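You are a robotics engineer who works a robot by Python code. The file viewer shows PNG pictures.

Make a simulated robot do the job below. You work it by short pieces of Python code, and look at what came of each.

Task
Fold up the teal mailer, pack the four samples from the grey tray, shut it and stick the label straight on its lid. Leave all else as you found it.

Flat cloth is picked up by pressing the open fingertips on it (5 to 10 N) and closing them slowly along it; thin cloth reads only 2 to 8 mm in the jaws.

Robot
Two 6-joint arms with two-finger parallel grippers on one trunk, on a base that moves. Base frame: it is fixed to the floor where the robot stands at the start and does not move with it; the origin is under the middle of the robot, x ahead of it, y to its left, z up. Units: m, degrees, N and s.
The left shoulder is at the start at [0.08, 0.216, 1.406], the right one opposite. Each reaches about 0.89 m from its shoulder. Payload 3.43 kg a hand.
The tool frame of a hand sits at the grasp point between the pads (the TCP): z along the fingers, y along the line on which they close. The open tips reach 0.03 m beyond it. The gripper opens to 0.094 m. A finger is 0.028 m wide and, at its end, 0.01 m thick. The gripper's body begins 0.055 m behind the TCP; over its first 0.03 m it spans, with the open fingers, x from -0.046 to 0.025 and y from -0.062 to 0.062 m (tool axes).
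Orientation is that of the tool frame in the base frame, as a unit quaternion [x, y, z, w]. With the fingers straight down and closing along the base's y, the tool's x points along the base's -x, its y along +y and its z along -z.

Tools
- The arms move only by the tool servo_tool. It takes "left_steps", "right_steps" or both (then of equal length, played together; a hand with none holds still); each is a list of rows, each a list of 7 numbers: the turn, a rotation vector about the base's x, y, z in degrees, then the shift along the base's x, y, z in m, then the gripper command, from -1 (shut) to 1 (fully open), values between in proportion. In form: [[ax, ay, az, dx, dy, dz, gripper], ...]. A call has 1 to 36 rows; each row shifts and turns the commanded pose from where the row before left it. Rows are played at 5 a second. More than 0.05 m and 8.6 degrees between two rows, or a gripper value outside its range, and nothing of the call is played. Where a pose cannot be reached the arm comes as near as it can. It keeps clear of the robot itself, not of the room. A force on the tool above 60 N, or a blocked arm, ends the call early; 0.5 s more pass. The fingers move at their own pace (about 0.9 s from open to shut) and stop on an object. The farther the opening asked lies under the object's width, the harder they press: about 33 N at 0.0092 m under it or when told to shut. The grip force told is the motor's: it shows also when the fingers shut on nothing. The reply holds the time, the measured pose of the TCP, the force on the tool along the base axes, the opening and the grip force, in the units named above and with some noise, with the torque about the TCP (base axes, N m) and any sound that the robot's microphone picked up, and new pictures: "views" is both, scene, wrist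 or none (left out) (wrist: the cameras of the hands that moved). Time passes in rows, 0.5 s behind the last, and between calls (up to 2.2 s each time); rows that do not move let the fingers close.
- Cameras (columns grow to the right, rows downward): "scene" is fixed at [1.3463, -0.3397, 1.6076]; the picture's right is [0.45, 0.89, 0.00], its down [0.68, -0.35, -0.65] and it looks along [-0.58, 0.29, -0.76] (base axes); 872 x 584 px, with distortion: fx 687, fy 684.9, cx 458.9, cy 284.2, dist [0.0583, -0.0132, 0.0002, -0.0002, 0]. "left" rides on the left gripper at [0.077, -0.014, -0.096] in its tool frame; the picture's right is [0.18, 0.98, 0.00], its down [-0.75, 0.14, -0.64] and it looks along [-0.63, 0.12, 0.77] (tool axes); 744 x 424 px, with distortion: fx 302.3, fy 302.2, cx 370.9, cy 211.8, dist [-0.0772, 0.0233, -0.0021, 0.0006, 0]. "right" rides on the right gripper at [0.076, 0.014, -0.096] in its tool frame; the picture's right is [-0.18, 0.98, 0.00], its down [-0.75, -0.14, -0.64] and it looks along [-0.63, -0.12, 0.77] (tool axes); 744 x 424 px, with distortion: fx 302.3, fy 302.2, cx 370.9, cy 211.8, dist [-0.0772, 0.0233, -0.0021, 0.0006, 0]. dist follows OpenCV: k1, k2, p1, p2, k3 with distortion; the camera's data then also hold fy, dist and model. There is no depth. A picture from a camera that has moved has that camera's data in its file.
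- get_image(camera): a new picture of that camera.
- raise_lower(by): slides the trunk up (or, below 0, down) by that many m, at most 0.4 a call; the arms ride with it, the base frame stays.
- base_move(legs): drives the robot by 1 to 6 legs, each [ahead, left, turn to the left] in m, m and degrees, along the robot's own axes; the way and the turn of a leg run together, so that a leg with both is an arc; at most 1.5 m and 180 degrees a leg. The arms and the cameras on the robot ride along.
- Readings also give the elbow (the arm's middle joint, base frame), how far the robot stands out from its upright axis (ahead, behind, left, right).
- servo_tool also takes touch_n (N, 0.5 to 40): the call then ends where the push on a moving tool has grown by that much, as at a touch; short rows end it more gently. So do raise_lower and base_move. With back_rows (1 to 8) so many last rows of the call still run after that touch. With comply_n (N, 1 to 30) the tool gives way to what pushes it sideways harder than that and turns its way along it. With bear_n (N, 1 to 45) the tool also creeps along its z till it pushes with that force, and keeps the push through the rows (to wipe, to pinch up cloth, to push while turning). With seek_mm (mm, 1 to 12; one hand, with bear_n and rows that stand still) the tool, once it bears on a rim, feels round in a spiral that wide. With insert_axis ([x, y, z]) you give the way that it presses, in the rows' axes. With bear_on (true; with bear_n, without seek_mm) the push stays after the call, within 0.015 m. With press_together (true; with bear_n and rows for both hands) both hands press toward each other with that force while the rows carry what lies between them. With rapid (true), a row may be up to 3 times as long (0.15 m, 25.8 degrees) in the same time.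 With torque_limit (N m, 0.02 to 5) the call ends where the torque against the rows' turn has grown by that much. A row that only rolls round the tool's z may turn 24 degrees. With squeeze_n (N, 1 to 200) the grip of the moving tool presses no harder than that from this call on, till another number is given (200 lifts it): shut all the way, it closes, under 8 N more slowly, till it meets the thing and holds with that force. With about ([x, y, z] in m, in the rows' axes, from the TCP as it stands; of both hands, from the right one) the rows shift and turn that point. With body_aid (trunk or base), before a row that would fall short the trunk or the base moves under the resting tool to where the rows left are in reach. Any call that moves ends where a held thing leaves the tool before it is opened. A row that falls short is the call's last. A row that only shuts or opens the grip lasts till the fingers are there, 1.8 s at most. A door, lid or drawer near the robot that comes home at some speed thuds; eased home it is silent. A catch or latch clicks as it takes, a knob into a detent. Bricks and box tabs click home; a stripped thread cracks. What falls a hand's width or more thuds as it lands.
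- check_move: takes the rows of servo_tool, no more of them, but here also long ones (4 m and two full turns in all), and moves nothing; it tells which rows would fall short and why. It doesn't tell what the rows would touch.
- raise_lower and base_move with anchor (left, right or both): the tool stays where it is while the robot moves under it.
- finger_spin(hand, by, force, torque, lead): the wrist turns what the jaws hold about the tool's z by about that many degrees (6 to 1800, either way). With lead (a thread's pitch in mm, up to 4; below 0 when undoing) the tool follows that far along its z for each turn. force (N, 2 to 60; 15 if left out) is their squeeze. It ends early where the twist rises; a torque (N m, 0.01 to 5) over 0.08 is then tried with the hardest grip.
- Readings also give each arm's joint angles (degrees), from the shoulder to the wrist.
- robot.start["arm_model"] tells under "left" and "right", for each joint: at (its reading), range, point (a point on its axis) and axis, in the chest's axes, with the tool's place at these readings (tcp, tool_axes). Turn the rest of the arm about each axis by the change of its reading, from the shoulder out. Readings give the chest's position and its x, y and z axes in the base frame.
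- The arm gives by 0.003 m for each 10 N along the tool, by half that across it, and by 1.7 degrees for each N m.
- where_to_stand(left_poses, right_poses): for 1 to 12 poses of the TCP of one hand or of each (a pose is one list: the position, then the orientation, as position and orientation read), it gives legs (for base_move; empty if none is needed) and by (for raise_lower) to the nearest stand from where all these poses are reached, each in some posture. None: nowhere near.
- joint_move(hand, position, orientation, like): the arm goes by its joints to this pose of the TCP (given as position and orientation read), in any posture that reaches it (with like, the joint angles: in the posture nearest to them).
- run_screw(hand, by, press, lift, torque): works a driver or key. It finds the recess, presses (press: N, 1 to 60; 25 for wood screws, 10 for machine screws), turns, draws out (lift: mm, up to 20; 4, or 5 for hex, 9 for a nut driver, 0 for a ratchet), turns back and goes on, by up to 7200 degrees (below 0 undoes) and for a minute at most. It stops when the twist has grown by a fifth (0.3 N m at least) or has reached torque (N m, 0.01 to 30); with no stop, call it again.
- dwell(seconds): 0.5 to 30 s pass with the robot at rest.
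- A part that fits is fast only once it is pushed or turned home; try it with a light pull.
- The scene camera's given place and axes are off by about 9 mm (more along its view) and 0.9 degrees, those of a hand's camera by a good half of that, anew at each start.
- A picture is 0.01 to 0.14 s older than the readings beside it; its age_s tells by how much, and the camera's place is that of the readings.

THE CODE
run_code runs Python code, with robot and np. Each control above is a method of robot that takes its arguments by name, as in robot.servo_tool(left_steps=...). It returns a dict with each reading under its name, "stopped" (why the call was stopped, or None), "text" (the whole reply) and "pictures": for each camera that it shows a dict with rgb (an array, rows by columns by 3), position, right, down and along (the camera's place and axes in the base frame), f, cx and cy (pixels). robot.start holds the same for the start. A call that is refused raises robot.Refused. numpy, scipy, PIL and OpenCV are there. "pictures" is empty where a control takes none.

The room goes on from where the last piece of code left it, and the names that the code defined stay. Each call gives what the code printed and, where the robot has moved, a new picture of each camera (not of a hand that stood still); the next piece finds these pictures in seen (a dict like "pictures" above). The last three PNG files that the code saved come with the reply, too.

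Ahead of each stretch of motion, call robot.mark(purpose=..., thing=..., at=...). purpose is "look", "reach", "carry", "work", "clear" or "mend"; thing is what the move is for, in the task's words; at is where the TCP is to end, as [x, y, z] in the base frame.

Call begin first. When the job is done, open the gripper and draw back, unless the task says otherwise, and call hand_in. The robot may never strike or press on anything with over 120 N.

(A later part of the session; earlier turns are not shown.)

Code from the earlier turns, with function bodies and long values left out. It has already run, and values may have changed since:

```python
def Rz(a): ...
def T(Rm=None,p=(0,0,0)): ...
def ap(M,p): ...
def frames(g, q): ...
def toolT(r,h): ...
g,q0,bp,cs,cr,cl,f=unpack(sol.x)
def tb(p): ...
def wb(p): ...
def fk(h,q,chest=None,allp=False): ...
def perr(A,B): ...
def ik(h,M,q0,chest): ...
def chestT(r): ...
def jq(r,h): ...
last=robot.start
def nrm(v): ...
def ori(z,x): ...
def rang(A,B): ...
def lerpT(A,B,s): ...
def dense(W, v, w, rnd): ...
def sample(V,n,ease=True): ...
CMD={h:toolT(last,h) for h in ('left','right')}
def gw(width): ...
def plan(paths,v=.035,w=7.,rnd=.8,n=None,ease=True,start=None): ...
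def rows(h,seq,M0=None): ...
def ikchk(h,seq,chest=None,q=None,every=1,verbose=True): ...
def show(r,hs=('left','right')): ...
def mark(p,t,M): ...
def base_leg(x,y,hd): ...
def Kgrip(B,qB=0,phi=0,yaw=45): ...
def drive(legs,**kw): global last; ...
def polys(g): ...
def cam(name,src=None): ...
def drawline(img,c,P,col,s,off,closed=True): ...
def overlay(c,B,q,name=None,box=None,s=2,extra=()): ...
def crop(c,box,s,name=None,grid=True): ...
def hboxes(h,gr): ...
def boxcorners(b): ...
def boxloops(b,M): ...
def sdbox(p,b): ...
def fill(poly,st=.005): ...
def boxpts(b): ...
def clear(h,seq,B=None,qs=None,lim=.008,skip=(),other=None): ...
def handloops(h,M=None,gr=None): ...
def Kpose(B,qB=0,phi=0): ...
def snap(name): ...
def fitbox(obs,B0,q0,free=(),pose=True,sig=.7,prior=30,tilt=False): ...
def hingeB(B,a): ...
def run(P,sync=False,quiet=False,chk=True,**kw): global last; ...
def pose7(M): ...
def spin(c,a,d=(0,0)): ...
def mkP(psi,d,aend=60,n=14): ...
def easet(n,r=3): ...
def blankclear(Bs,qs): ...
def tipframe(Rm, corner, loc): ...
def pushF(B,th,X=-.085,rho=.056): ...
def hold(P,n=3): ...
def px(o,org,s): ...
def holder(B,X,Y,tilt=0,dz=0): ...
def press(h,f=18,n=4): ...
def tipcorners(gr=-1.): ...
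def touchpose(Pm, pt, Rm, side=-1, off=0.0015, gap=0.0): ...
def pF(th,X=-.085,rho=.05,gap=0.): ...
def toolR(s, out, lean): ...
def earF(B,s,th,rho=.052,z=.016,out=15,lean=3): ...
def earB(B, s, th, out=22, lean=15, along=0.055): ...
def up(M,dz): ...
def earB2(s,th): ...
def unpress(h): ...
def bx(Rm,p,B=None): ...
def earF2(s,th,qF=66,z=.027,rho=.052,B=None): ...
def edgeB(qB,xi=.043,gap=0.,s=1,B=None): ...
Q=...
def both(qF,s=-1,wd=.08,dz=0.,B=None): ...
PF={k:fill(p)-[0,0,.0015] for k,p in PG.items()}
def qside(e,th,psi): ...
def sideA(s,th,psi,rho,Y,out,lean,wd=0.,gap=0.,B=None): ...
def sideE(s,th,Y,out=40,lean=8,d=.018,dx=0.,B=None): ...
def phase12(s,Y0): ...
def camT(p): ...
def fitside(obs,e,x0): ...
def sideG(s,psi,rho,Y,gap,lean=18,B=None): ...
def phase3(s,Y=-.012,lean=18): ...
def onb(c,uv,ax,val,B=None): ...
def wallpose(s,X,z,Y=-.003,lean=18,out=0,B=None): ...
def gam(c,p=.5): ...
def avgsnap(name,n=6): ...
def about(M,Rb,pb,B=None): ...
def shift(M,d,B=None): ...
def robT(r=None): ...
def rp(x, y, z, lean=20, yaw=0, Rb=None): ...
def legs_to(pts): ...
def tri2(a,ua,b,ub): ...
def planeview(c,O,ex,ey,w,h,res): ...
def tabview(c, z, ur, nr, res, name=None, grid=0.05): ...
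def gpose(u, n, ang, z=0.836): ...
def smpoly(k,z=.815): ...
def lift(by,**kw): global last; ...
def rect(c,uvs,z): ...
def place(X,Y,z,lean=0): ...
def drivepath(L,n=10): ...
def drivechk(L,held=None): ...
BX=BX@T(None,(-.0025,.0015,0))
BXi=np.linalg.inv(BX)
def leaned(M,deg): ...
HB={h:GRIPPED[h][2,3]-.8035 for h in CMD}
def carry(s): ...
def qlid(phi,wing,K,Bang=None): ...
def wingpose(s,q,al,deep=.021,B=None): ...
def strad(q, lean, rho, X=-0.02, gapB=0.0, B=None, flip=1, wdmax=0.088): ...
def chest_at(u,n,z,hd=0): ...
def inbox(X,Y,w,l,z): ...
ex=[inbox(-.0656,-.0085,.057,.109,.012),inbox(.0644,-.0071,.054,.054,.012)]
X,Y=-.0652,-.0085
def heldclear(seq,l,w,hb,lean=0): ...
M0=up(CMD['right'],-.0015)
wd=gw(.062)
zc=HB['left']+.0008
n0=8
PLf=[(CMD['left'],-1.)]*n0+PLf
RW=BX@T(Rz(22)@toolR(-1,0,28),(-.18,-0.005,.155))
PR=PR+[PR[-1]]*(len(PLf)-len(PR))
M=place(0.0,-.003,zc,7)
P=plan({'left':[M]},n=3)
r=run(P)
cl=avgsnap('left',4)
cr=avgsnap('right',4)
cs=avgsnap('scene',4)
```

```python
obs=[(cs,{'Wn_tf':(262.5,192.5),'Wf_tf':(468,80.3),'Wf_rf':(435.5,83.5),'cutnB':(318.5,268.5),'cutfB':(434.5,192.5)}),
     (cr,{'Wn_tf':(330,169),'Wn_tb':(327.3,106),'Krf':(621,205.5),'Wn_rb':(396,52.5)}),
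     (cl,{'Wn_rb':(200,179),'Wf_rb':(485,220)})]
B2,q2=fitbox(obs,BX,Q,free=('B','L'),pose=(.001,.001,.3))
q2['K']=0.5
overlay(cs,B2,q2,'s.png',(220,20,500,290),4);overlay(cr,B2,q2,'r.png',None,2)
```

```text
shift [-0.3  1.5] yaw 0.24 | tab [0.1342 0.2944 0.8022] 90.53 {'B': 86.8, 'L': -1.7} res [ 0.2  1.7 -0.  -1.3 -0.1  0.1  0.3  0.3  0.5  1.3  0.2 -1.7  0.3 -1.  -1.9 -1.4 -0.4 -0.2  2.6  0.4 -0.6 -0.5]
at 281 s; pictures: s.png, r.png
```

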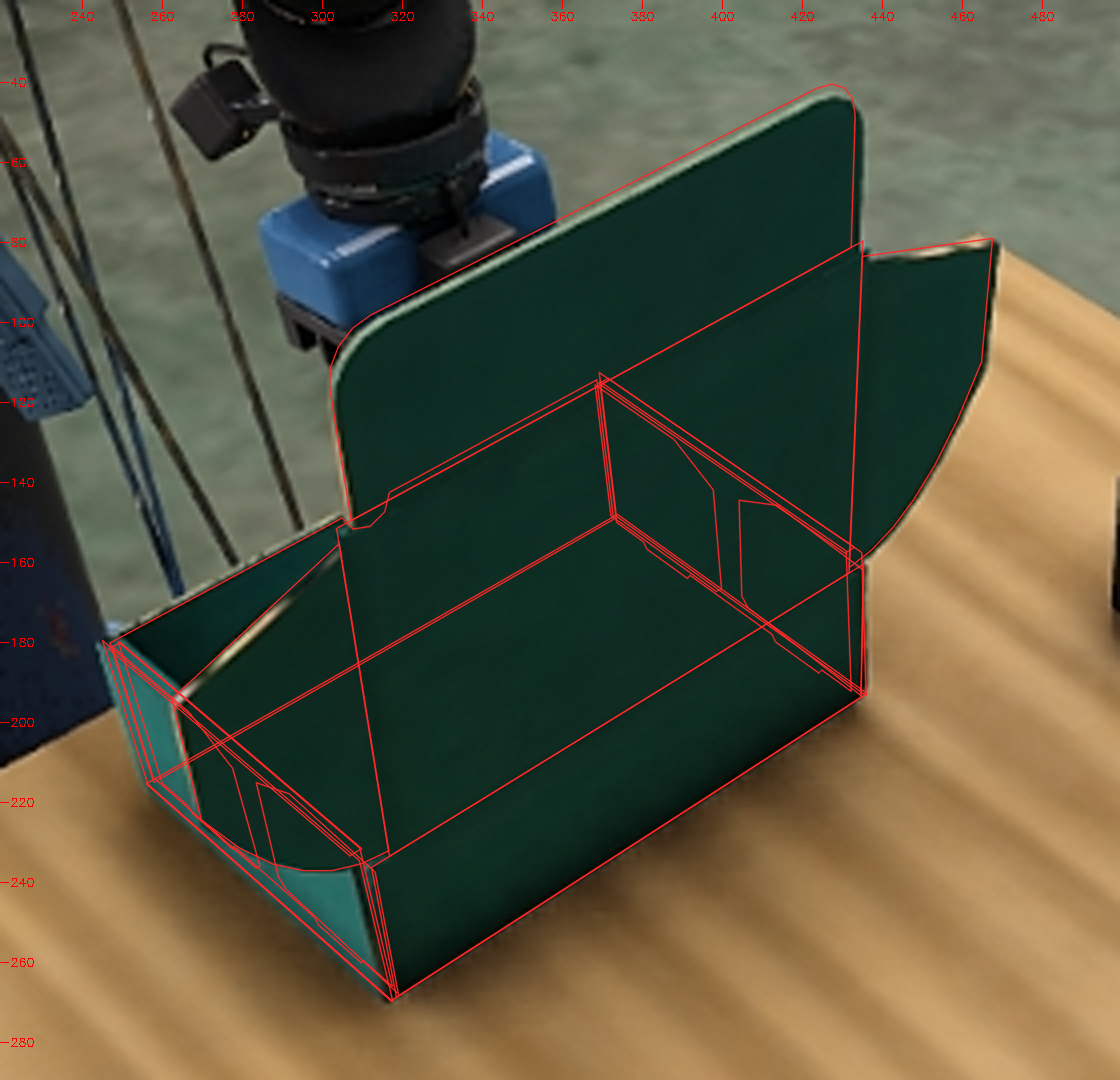

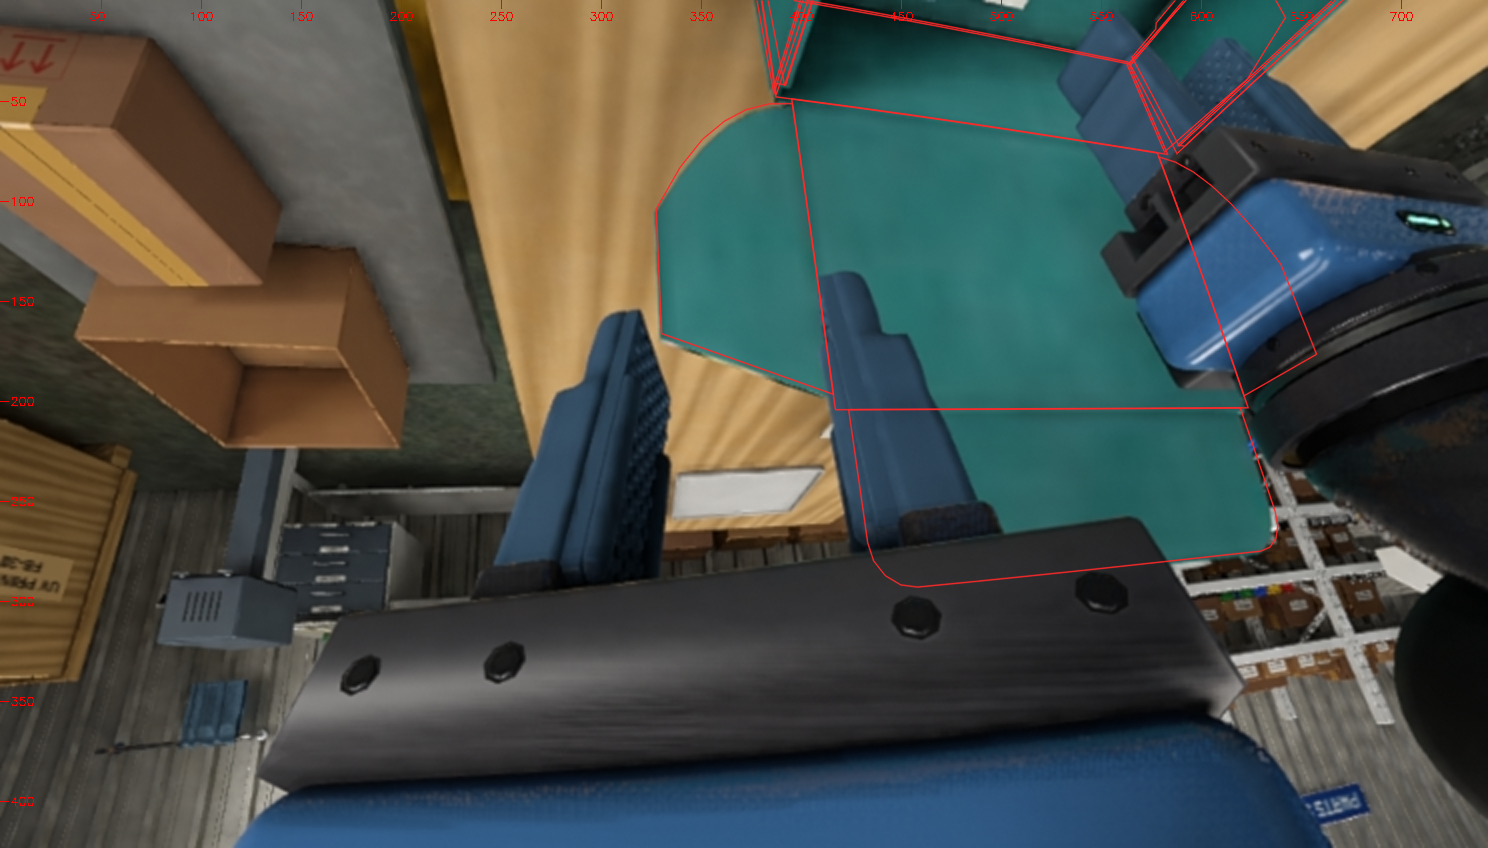

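```python
BX=B2;BXi=np.linalg.inv(BX);Q=dict(q2);Q['F']=88.
AL={'left':45,'right':27};SG={'left':1,'right':-1}
WG={h:wingpose(SG[h],Q,AL[h]) for h in AL}
def back(M,d): return M@T(None,(0,0,-d))
def via(A,B_,t,p): M=lerpT(A,B_,t);M[:3,3]=ap(BX,p);return M
PW={'left':[(via(CMD['left'],WG['left'],.5,(.16,.0,.215)),gw(.04)),(via(CMD['left'],WG['left'],.92,(.245,-.075,.262)),gw(.034)),(back(WG['left'],.038),gw(.034))],
    'right':[(via(CMD['right'],WG['right'],.7,(-.205,-.07,.298)),gw(.036)),(back(WG['right'],.038),gw(.034))]}
PA=plan(PW,v=.028,w=7.5);print(len(PA['left']))
qq={}
for h in PA: 
    clear(h,PA[h],BX,Q,lim=.015);qq[h]=ikchk(h,PA[h]+[WG[h]])[0][-1]
QF=[qlid(95-3*w/93,w,.5) for w in np.linspace(0,93,13)]+[qlid(p,w,.5,b) for p,w,b in ((86,93,87),(80,92.5,87.5),(74,92,88),(68,91.5,88),(62,91,88),(56,91,88),(50,91,88))]
for h in PA:
    seq=[(wingpose(SG[h],q,AL[h]),gw(.003)) for q in QF];o='left' if h=='right' else 'right'
    clear(h,seq,BX,QF,lim=.012,skip=('Wn','Wf'),other=[(wingpose(SG[o],q,AL[o]),gw(.003)) for q in QF]);print(ikchk(h,seq,q=qq[h])[0].round()[::2])
rw={h+'_steps':rows(h,PA[h][2::3]+[(wingpose(SG[h],q,AL[h]),-1.) for q in QF]) for h in PA}
print(robot.check_move(**rw)['text'])
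# wing root over the side wall's top
for w in (0,30,60,75,90):
    p=ap(frames(g,qlid(94,w,0))['Wf'],PF['Wf']);m=(p[:,0]>.115)&(p[:,0]<.13)&(p[:,1]>-.083);print(w,p[m,2].min() if m.any() else None)
```

```text
16
left close: none
left maxerr mm 0.0@1 min [ -26.   18.   47.   -3. -111.  -91.] max [  14.   47.  100.   45. -100.   25.] end [  10.   45.   47.   45. -101.  -91.] jump 9
right close: none
right maxerr mm 0.0@9 min [   4.   19.   49.   13. -115.  -91.] max [  10.   50.  113.   30. -104.  -21.] end [   6.   49.   49.   27. -104.  -91.] jump 7
left close: none
left maxerr mm 0.0@17 min [ -30.  -13.   47.  -98. -101.  -91.] max [ 10.  46. 111.  45. -31. 103.] end [-30. -13.  92. -98. -32. 103.] jump 23
[[  10.   46.   47.   45. -101.  -91.]
 [  10.   32.   71.   44.  -98.  -72.]
 [   8.   22.   88.   40.  -92.  -56.]
 [   4.   15.  100.   31.  -84.  -40.]
 [  -3.    9.  108.   17.  -78.  -21.]
 [ -11.    7.  110.    0.  -75.    1.]
 [ -20.    8.  108.  -17.  -77.   22.]
 [ -23.   -2.  111.  -25.  -60.   30.]
 [ -26.  -10.  108.  -41.  -42.   46.]
 [ -29.  -13.   99.  -76.  -31.   81.]
 [ -30.  -13.   92.  -98.  -32.  103.]]
right close: none
right maxerr mm 0.0@4 min [ -17.  -14.   49.  -29. -105.  -91.] max [  6.  49. 114.  27. -31.  32.] end [-17. -14. 108. -29. -31.  32.] jump 11
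[[   6.   49.   49.   27. -104.  -91.]
 [   6.   39.   67.   27. -105.  -73.]
 [   5.   32.   80.   25. -103.  -57.]
 [   2.   27.   89.   20. -100.  -40.]
 [  -1.   23.   96.   12.  -97.  -24.]
 [  -6.   21.  100.    4.  -96.   -7.]
 [ -11.   20.  100.   -5.  -96.   11.]
 [ -12.    8.  110.   -8.  -82.   12.]
 [ -14.   -3.  114.  -11.  -63.   15.]
 [ -16.  -11.  111.  -20.  -42.   23.]
 [ -17.  -14.  108.  -29.  -31.   32.]]
every row is in reach
0 None
30 0.08093823836622997
60 0.08019490556981454
75 0.08027031611787255
90 0.07974807005493649
at 281 s; pictures: scene
```

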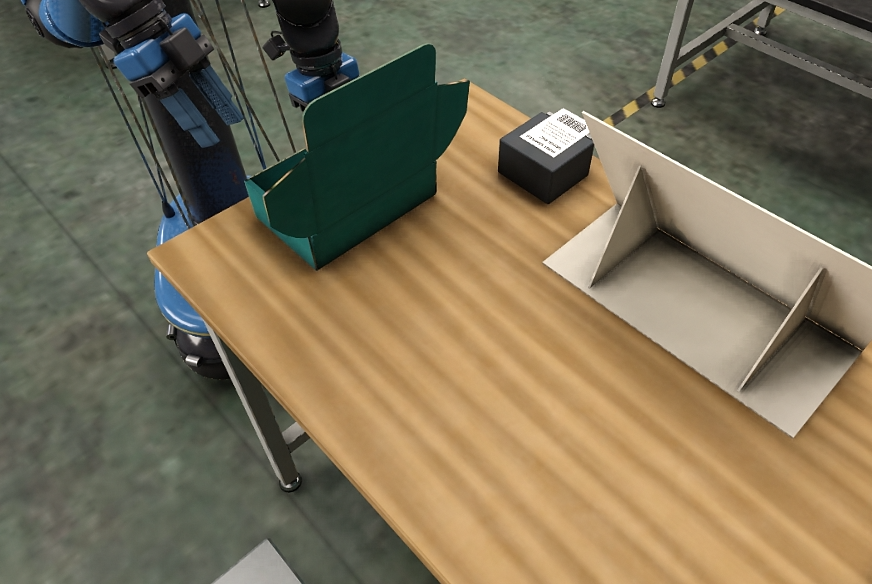

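```python
mark('reach','wings of the mailer lid',WG['right'])
r=run(PA)
cl=snap('left');cr=snap('right');cs=snap('scene')
overlay(cl,BX,Q,'l.png',(150,0,600,300),3);overlay(cr,BX,Q,'r.png',(150,0,600,300),3)
```

```text
stopped: None t 284.9
left tab [0.2344 0.5115 1.0391] dev [-0.4  0.  -0.4] 0.5deg F(tab) [ 0.  -0.2 -0.5] M [-0.02 -0.01  0.01] w 0.0342 gf 0.0 q [  12.   47.   49.   45. -105.  -90.]
right tab [0.2406 0.1102 1.0559] dev [ 0.7 -0.2  0.7] 0.2deg F(tab) [-0.2 -0.1  0. ] M [-0.01  0.    0.02] w 0.0358 gf 0.1 q [   7.   50.   52.   28. -109.  -90.]
  | left joints allow a turn about the tool's z of: [80.0, -260.0]
  | right joints allow a turn about the tool's z of: [260.0, -80.0]
at 285 s; pictures: scene, right, left, l.png, r.png
```

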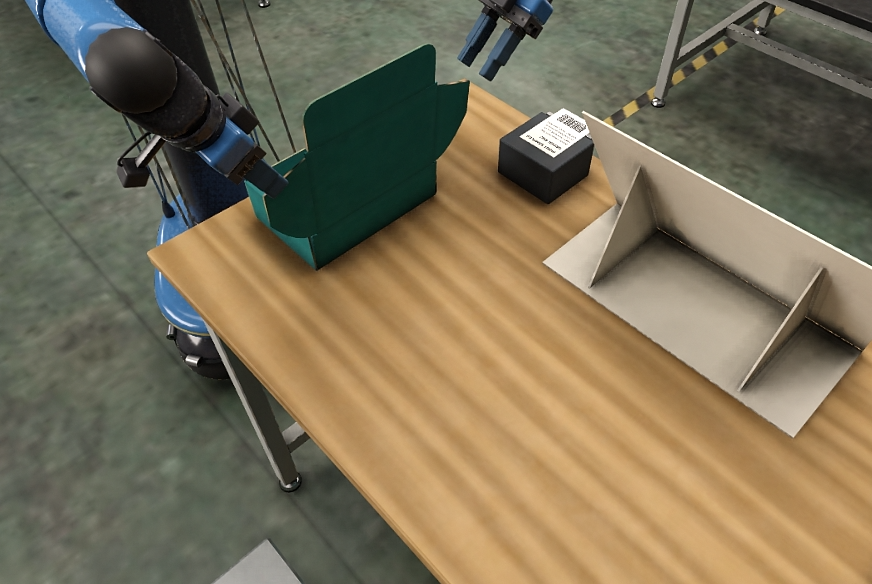

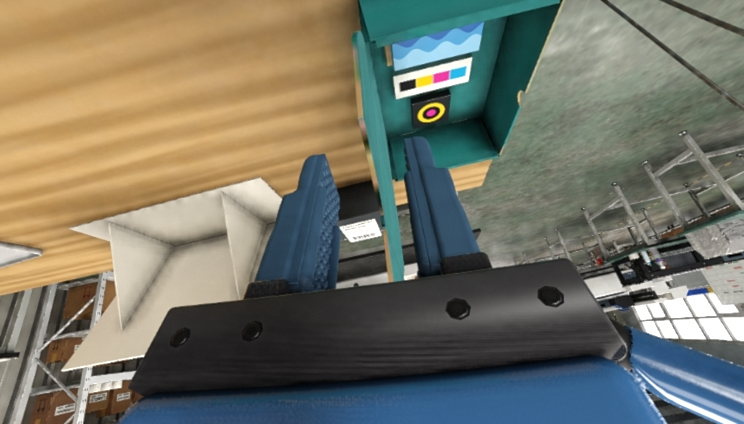

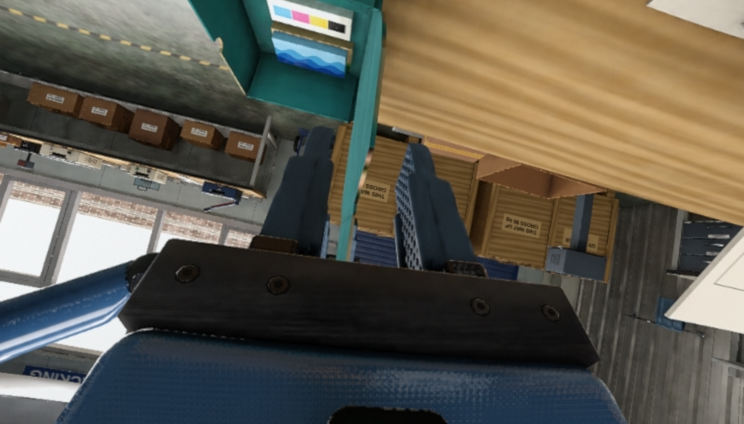

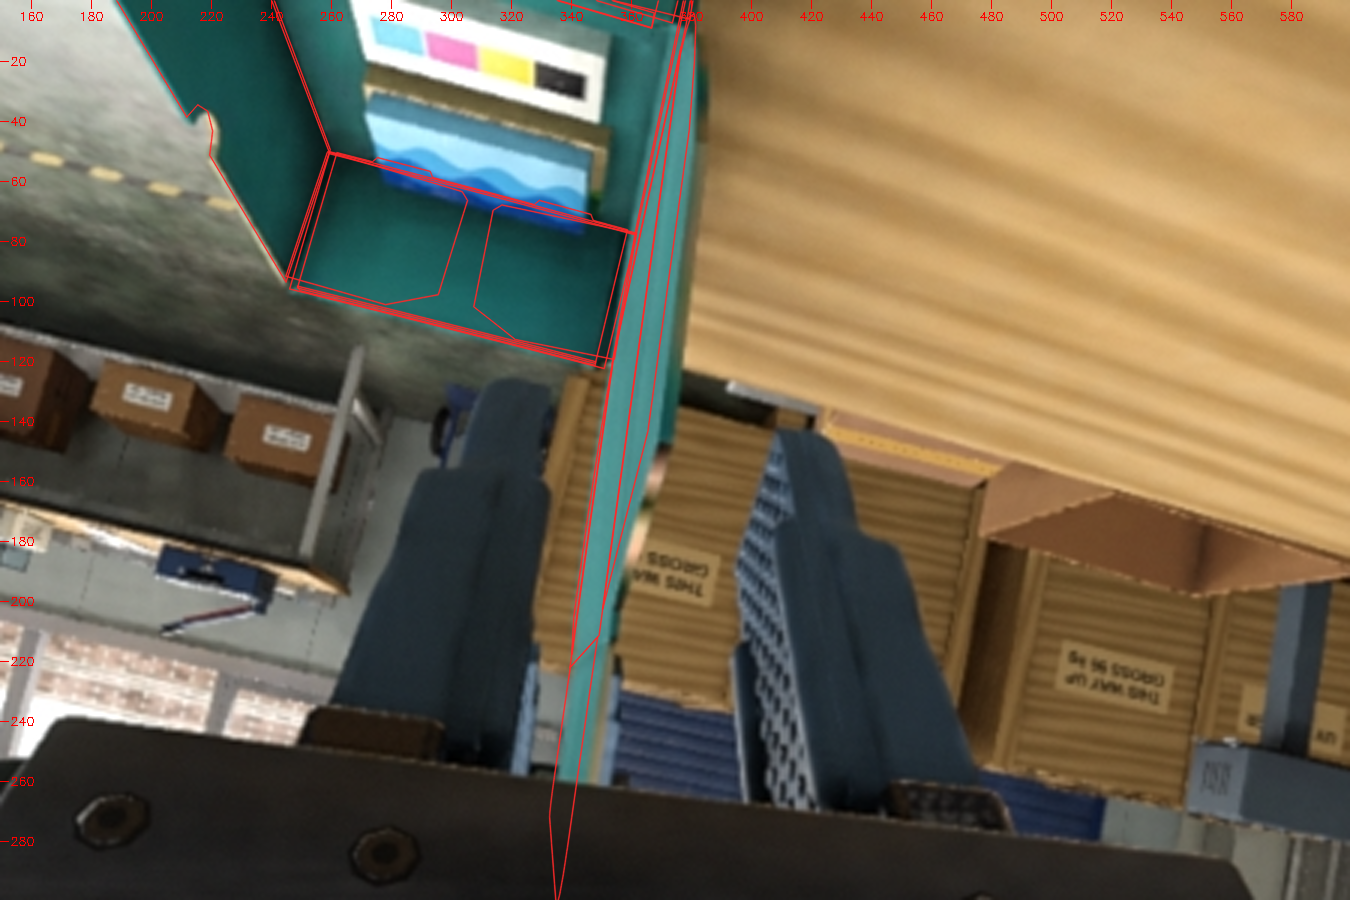

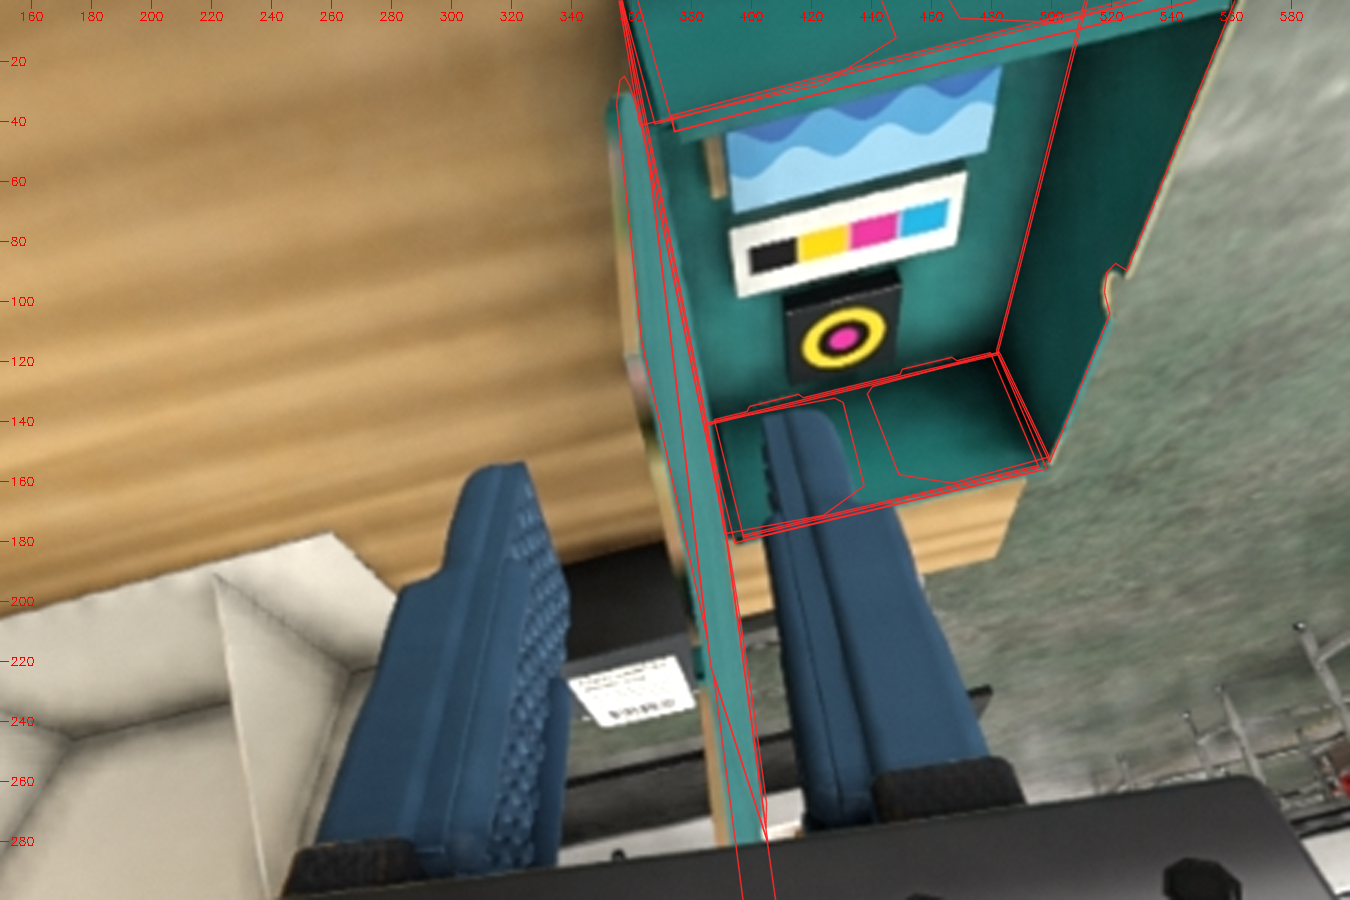

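```python
P=plan({h:[(WG[h],gw(.02))] for h in WG},n=5)
for h in P: P[h]+=[(WG[h],-1.)]*3
r=run(P,squeeze_n=10)
assert all(.001<r[h+'_gripper_width']<.008 for h in P)
QF=[qlid(95+1.5*np.sin(np.pi*w/93),w,.5) for w in np.linspace(0,93,13)]
P=plan({h:[wingpose(SG[h],q,AL[h]) for q in QF[1:]] for h in WG},v=.02,w=6,rnd=0);print(len(P['left']))
mark('work','wings of the mailer lid',P['right'][-1][0])
r=run(P)
cl=snap('left');cr=snap('right');cs=avgsnap('scene',3)
overlay(cs,BX,QF[-1],'s.png',(220,20,500,290),4)
```

```text
stopped: None t 288.8
left tab [0.2323 0.4842 1.012 ] dev [-0.5 -0.3 -0.8] 0.3deg F(tab) [0.7 0.6 0.2] M [0.16 0.05 0.01] w 0.0021 gf 10.5 q [  10.   45.   47.   45. -101.  -91.]
right tab [0.2355 0.1265 1.0237] dev [-1.3 -1.1  2.2] 0.2deg F(tab) [-0.1 -1.1  0.1] M [-0.04 -0.02  0.07] w 0.002 gf 12.9 q [   6.   48.   50.   27. -105.  -90.]
  | left_mean force: [0.22, 0.78, 0.08]
  | right_mean force: [-0.45, -1.13, -0.11]
  | left joints allow a turn about the tool's z of: [80.0, -260.0]
  | right joints allow a turn about the tool's z of: [260.0, -80.0]
18
stopped: None t 292.9
left tab [0.158  0.4066 1.0201] dev [-0.1 -0.1  0.7] 0.9deg F(tab) [-0.4 -1.  -2.7] M [ 0.02 -0.03 -0.16] w 0.0025 gf 9.2 q [-19.  11. 107. -15. -81.  20.]
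right tab [0.1822 0.1826 1.0284] dev [-0.1  1.   2.2] 0.1deg F(tab) [1.3 0.4 2.1] M [0.02 0.02 0.11] w 0.0021 gf 13.8 q [-11.  23.  97.  -5. -99.  10.]
  | left joints allow a turn about the tool's z of: [190.0, -150.0]
  | right joints allow a turn about the tool's z of: [160.0, -180.0]
at 293 s; pictures: scene, right, left, s.png
```

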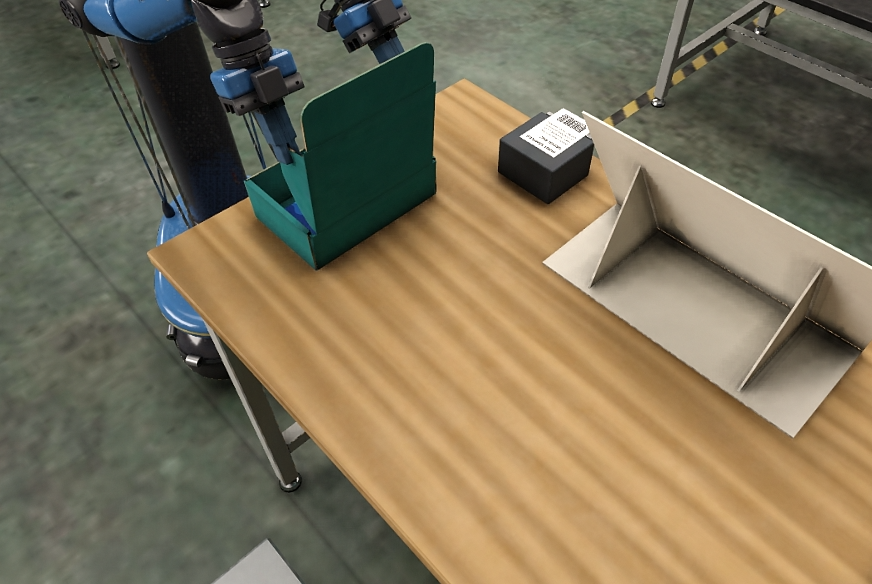

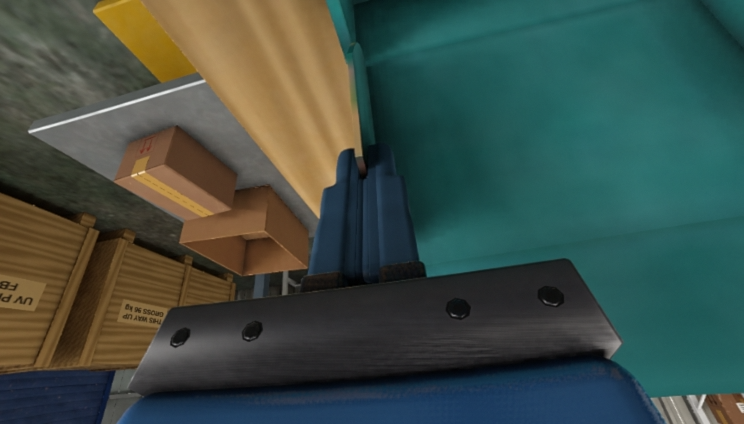

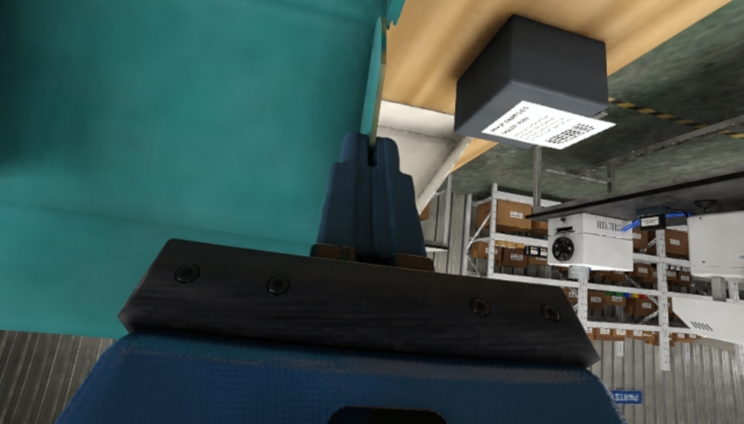

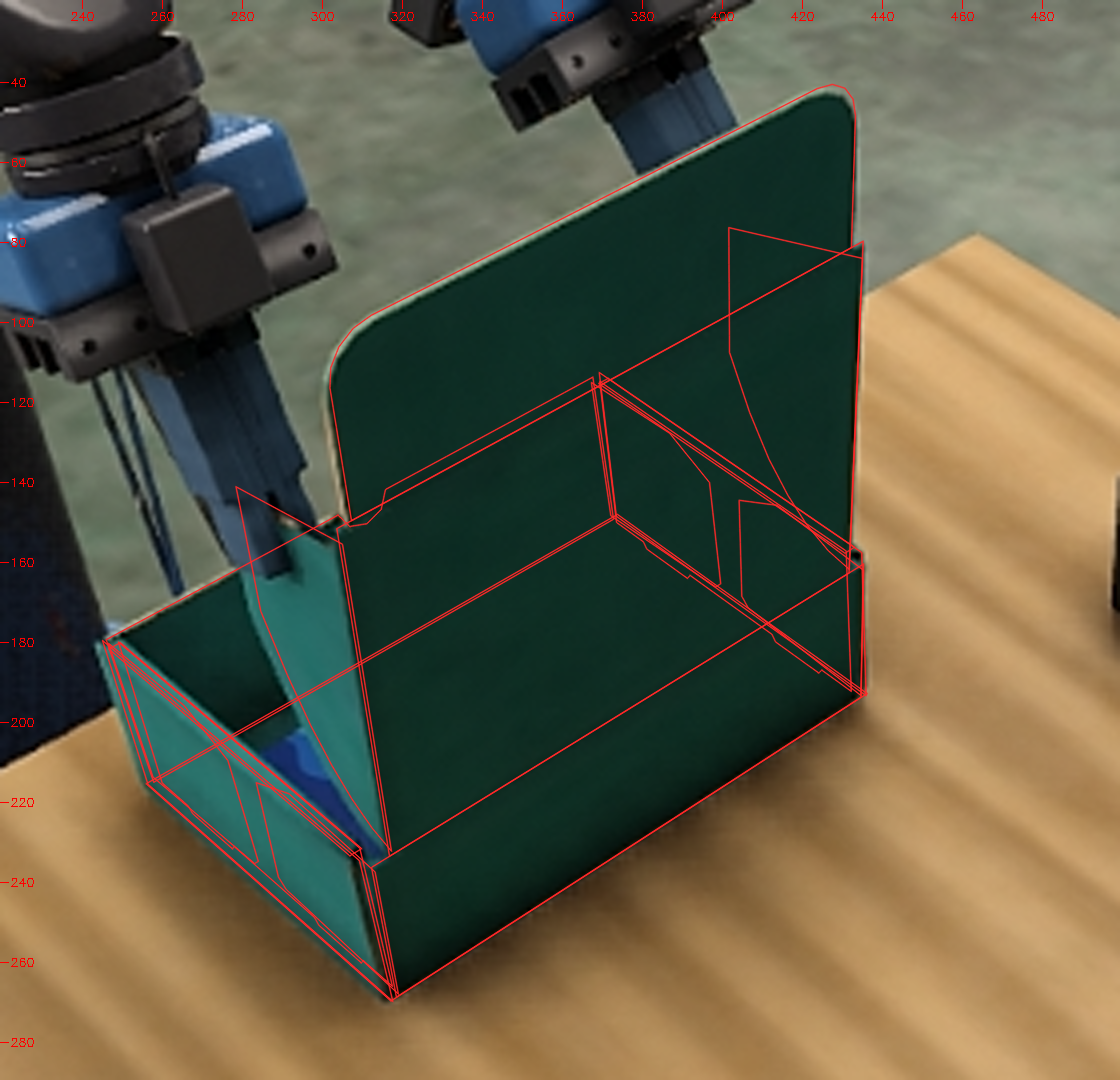

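```python
QF=[qlid(p,w,.5,b) for p,w,b in ((90,93.5,87),(85,93.5,87),(80,93.5,87.3),(74,93,87.6),(68,92.5,88),(62,92,88),(56,91.5,88),(50,91.5,88))]
P=plan({h:[wingpose(SG[h],q,AL[h]) for q in QF] for h in WG},v=.014,w=4,rnd=0);print(len(P['left']))
mark('work','lid of the mailer',P['right'][-1][0])
r=run(P)
cl=snap('left');cr=snap('right');cs=avgsnap('scene',3)
overlay(cs,BX,QF[-1],'s.png',(200,20,480,290),4)
```

```text
14
stopped: None t 296.1
left tab [0.0739 0.4084 0.9344] dev [-0.7  0.5  0.6] 0.4deg F(tab) [-1.1 -0.9 -0.1] M [ 0.1  -0.19 -0.09] w 0.0025 gf 9.5 q [-30. -13.  92. -98. -33. 103.]
right tab [0.0862 0.179  0.9559] dev [-1.3 -0.4  1.6] 0.9deg F(tab) [-1.1  1.4  4.9] M [-0.06 -0.13  0.16] w 0.0021 gf 12.5 q [-17. -14. 108. -31. -31.  34.]
  | left joints allow a turn about the tool's z of: [270.0, -70.0]
  | right joints allow a turn about the tool's z of: [140.0, -200.0]
at 296 s; pictures: scene, right, left, s.png
```

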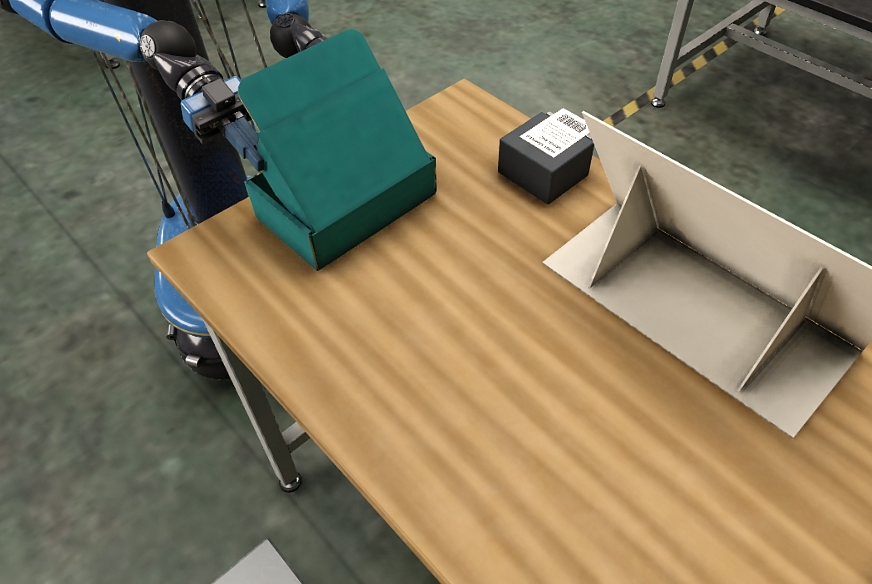

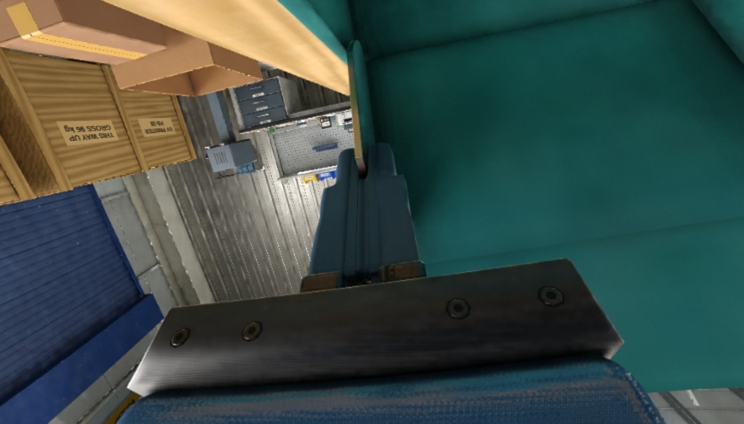

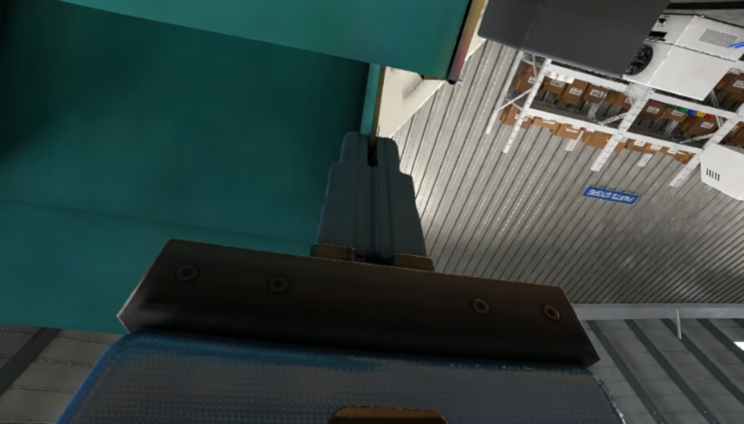

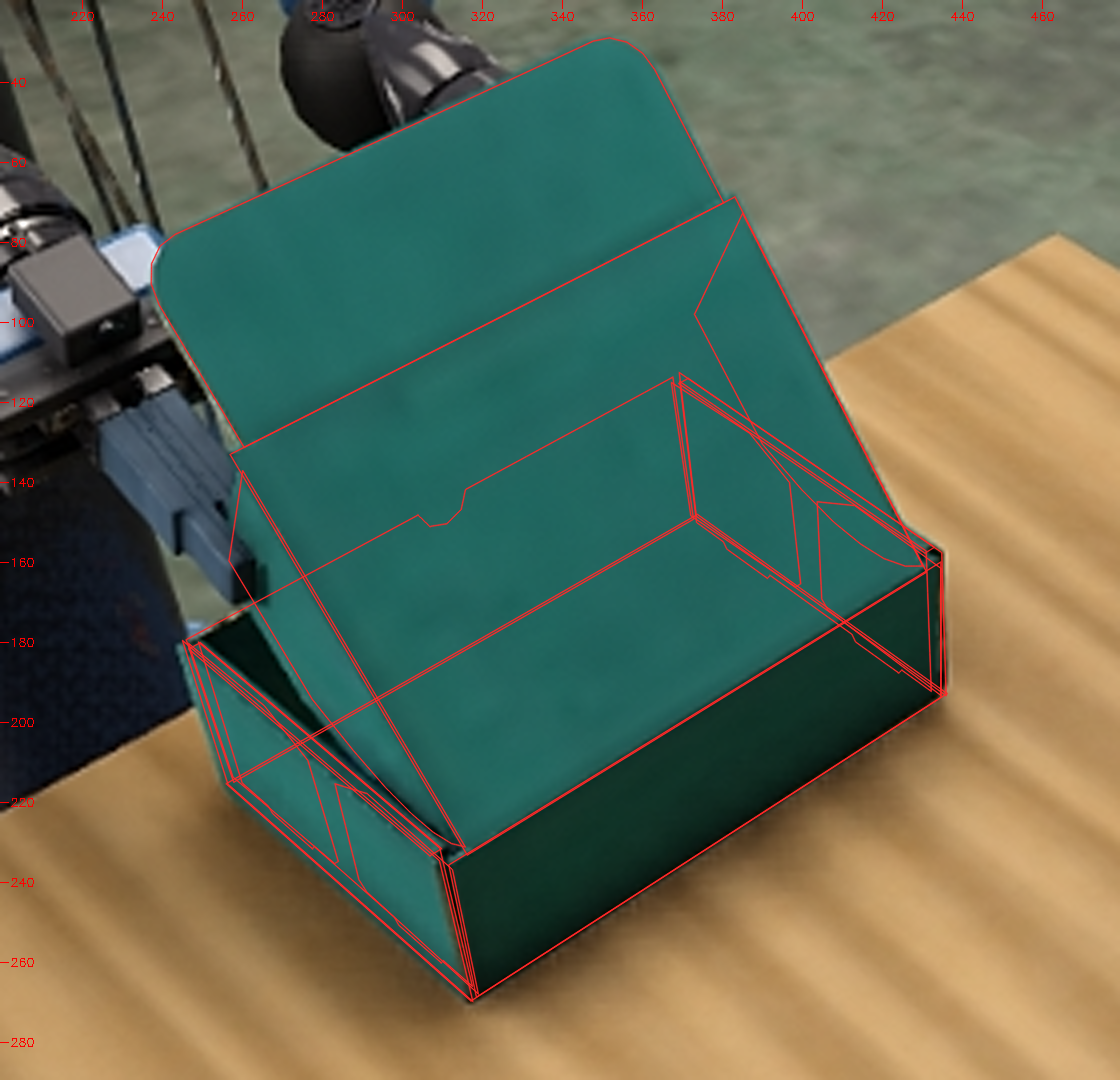

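```python
def strad(q,lean,rho,X=-.004,gapB=0.,wdmin=0.,gapA=0.,B=None):
    B=BX if B is None else B;F=frames(g,q);t=np.radians(lean)
    z=np.array([0,-np.sin(t),-np.cos(t)]);f=np.array([0,np.cos(t),-np.sin(t)])
    nK=-F['K'][:3,2];pA=ap(F['K'],(X,-rho,-.0024))+nK*(.005*abs(f@nK)+gapA)-f*.005
    nL=-F['L'][:3,2];pL=ap(F['L'],(X,0,-.0024))
    wd=max(wdmin,(gapB-(pA-pL)@nL)/(-f@nL))
    return (B@T(ori(z,(-1,0,0)),pA-f*wd/2-z*.03),gw(wd))
Q=QF[-1]
def qk(phi,K): return qlid(phi,90,K,88)
S1=[(0,20,.054,.06),(15,20,.054,.06),(30,20,.054,.06),(45,19,.053,.06),(60,18,.052,.06),(75,17,.051,.058),(90,16,.049,.0),(100,15,.047,0)]
SK=[strad(qk(50,k),l,rho,wdmin=w) for k,l,rho,w in S1];qsK=[qk(50,k[0]) for k in S1]
for M,gr in SK: print((BXi@M)[:3,3].round(4),round((gr+1)*.047,4))
pre=strad(qk(50,0),20,.054,wdmin=.06,gapA=.012)
C=CMD['right']
w1=shift(back(C,.034),(-.006,0,0))
PR=[(C,gw(.03))]*2+plan({'right':[(w1,gw(.03)),(via(w1,pre[0],.35,(-.175,.095,.225)),gw(.035)),(via(w1,pre[0],.8,(-.115,.05,.335)),gw(.055)),pre]},v=.028,w=7.5,start={'right':(C,gw(.03))})['right']
oth=(CMD['left'],gw(.003))
clear('right',PR,BX,Q,lim=.012,other=oth);qe=ikchk('right',PR)[0][-1]
clear('right',SK,BX,qsK,lim=.006,other=oth);ikchk('right',SK,q=qe)
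for k in (80,90,95,100,105,110,120): print(k,end=' ');clear('left',[oth],BX,qk(50,k),lim=.012,skip=('Wf',))
print(len(PR),robot.check_move(right_steps=rows('right',PR+SK))['text'])
```

```text
[-0.004   0.0244  0.285 ] 0.06
[-0.004   0.0356  0.2754] 0.06
[-0.004   0.044   0.2628] 0.06
[-0.004   0.0469  0.2477] 0.06
[-0.004   0.0455  0.2323] 0.06
[-0.004   0.0416  0.2188] 0.058
[-0.004   0.037   0.2081] 0.0513
[-0.004   0.0309  0.203 ] 0.0497
right close: tip+/Wn 9@3, tip+/K 11@12
right maxerr mm 3.2@16 min [ -25.  -20.  107.  -29. -115.  -71.] max [  2.  25. 133.  13. -31.  33.] end [ -25.   25.  107.   -9. -114.  -71.] jump 18
right close: tip+/K -0@5, tip-/L 0@7
right maxerr mm 0.0@0 min [ -27.   18.  100.   -9. -114.  -71.] max [ -25.   24.  111.   -6. -105.  -69.] end [ -25.   19.  100.   -6. -105.  -69.] jump 3
80 left close: none
90 left close: fin-/K 6@0
95 left close: fin-/K 1@0, fin+/K 12@0
100 left close: fin-/K -2@0, tip-/K 9@0, fin+/K 10@0
105 left close: fin-/K -4@0, tip-/K 3@0, fin+/K 8@0, tip+/K 9@0
110 left close: tip-/K -2@0, fin-/K -2@0, tip+/K 8@0, fin+/K 8@0
120 left close: tip-/K -4@0, tip+/K 7@0, fin-/K 9@0
21 right hand would fall short: row 16 (row 16: joint 5 at its end (1 is at the shoulder); short by 0.004 m and 1.0 degrees; another posture of the arm reaches the last pose; with body_aid the robot looks for a place from which the rows are in reach)
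at 296 s; pictures: scene
```

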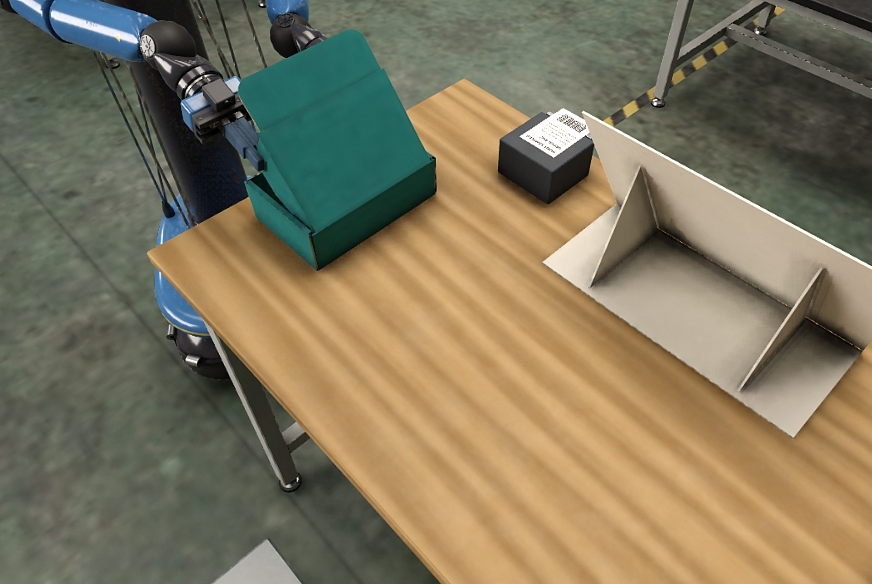

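```python
S1=[(0,23,.054,.06),(15,22.5,.054,.06),(30,21.5,.054,.06),(45,20,.053,.06),(60,18.5,.052,.06),(75,17,.051,.058),(88,16,.049,.0)]
SK=[strad(qk(50,k),l,rho,wdmin=w) for k,l,rho,w in S1];qsK=[qk(50,k[0]) for k in S1]
pre=strad(qk(50,0),23,.054,wdmin=.06,gapA=.010)
PR=[(C,gw(.03))]*2+plan({'right':[(w1,gw(.03)),(via(w1,pre[0],.35,(-.18,.095,.225)),gw(.035)),(via(w1,pre[0],.75,(-.125,.04,.333)),gw(.055)),pre]},v=.028,w=7.5,start={'right':(C,gw(.03))})['right']
clear('right',PR,BX,Q,lim=.014,other=oth);ikchk('right',PR)
mark('reach','tuck flap of the mailer lid',pre[0])
r=run({'right':PR,'left':[(CMD['left'],-1.)]*len(PR)},squeeze_n=30)
cr=snap('right');cs=avgsnap('scene',3)
overlay(cs,BX,Q,'s.png',(200,0,480,290),4);overlay(cr,BX,Q,'r.png',None,2)
```

```text
right close: tip+/Wn 9@3, tip+/K 10@11, tip-/Wn 14@0, fin-/Wn 14@0
right maxerr mm 0.0@6 min [ -26.  -20.  108.  -29. -112.  -71.] max [  3.  23. 133.  13. -31.  33.] end [ -26.   23.  110.  -10. -112.  -71.] jump 19
stopped: None t 301.4
left tab [0.074  0.4083 0.9347] dev [-0.6  0.5  0.9] 0.7deg F(tab) [-2.4 -1.1  1.5] M [ 0.02  0.07 -0.15] w 0.002 gf 33.0 q [-30. -13.  92. -97. -33. 103.]
right tab [0.1171 0.29   1.0965] dev [ 1.7 -0.2  1.7] 0.3deg F(tab) [-0.3  0.1 -0.2] M [-0.01  0.01 -0.02] w 0.0592 gf 0.0 q [ -26.   24.  110.  -10. -112.  -71.]
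  | left joints allow a turn about the tool's z of: [270.0, -70.0]
  | right joints allow a turn about the tool's z of: [240.0, -100.0]
at 301 s; pictures: scene, right, s.png, r.png
```

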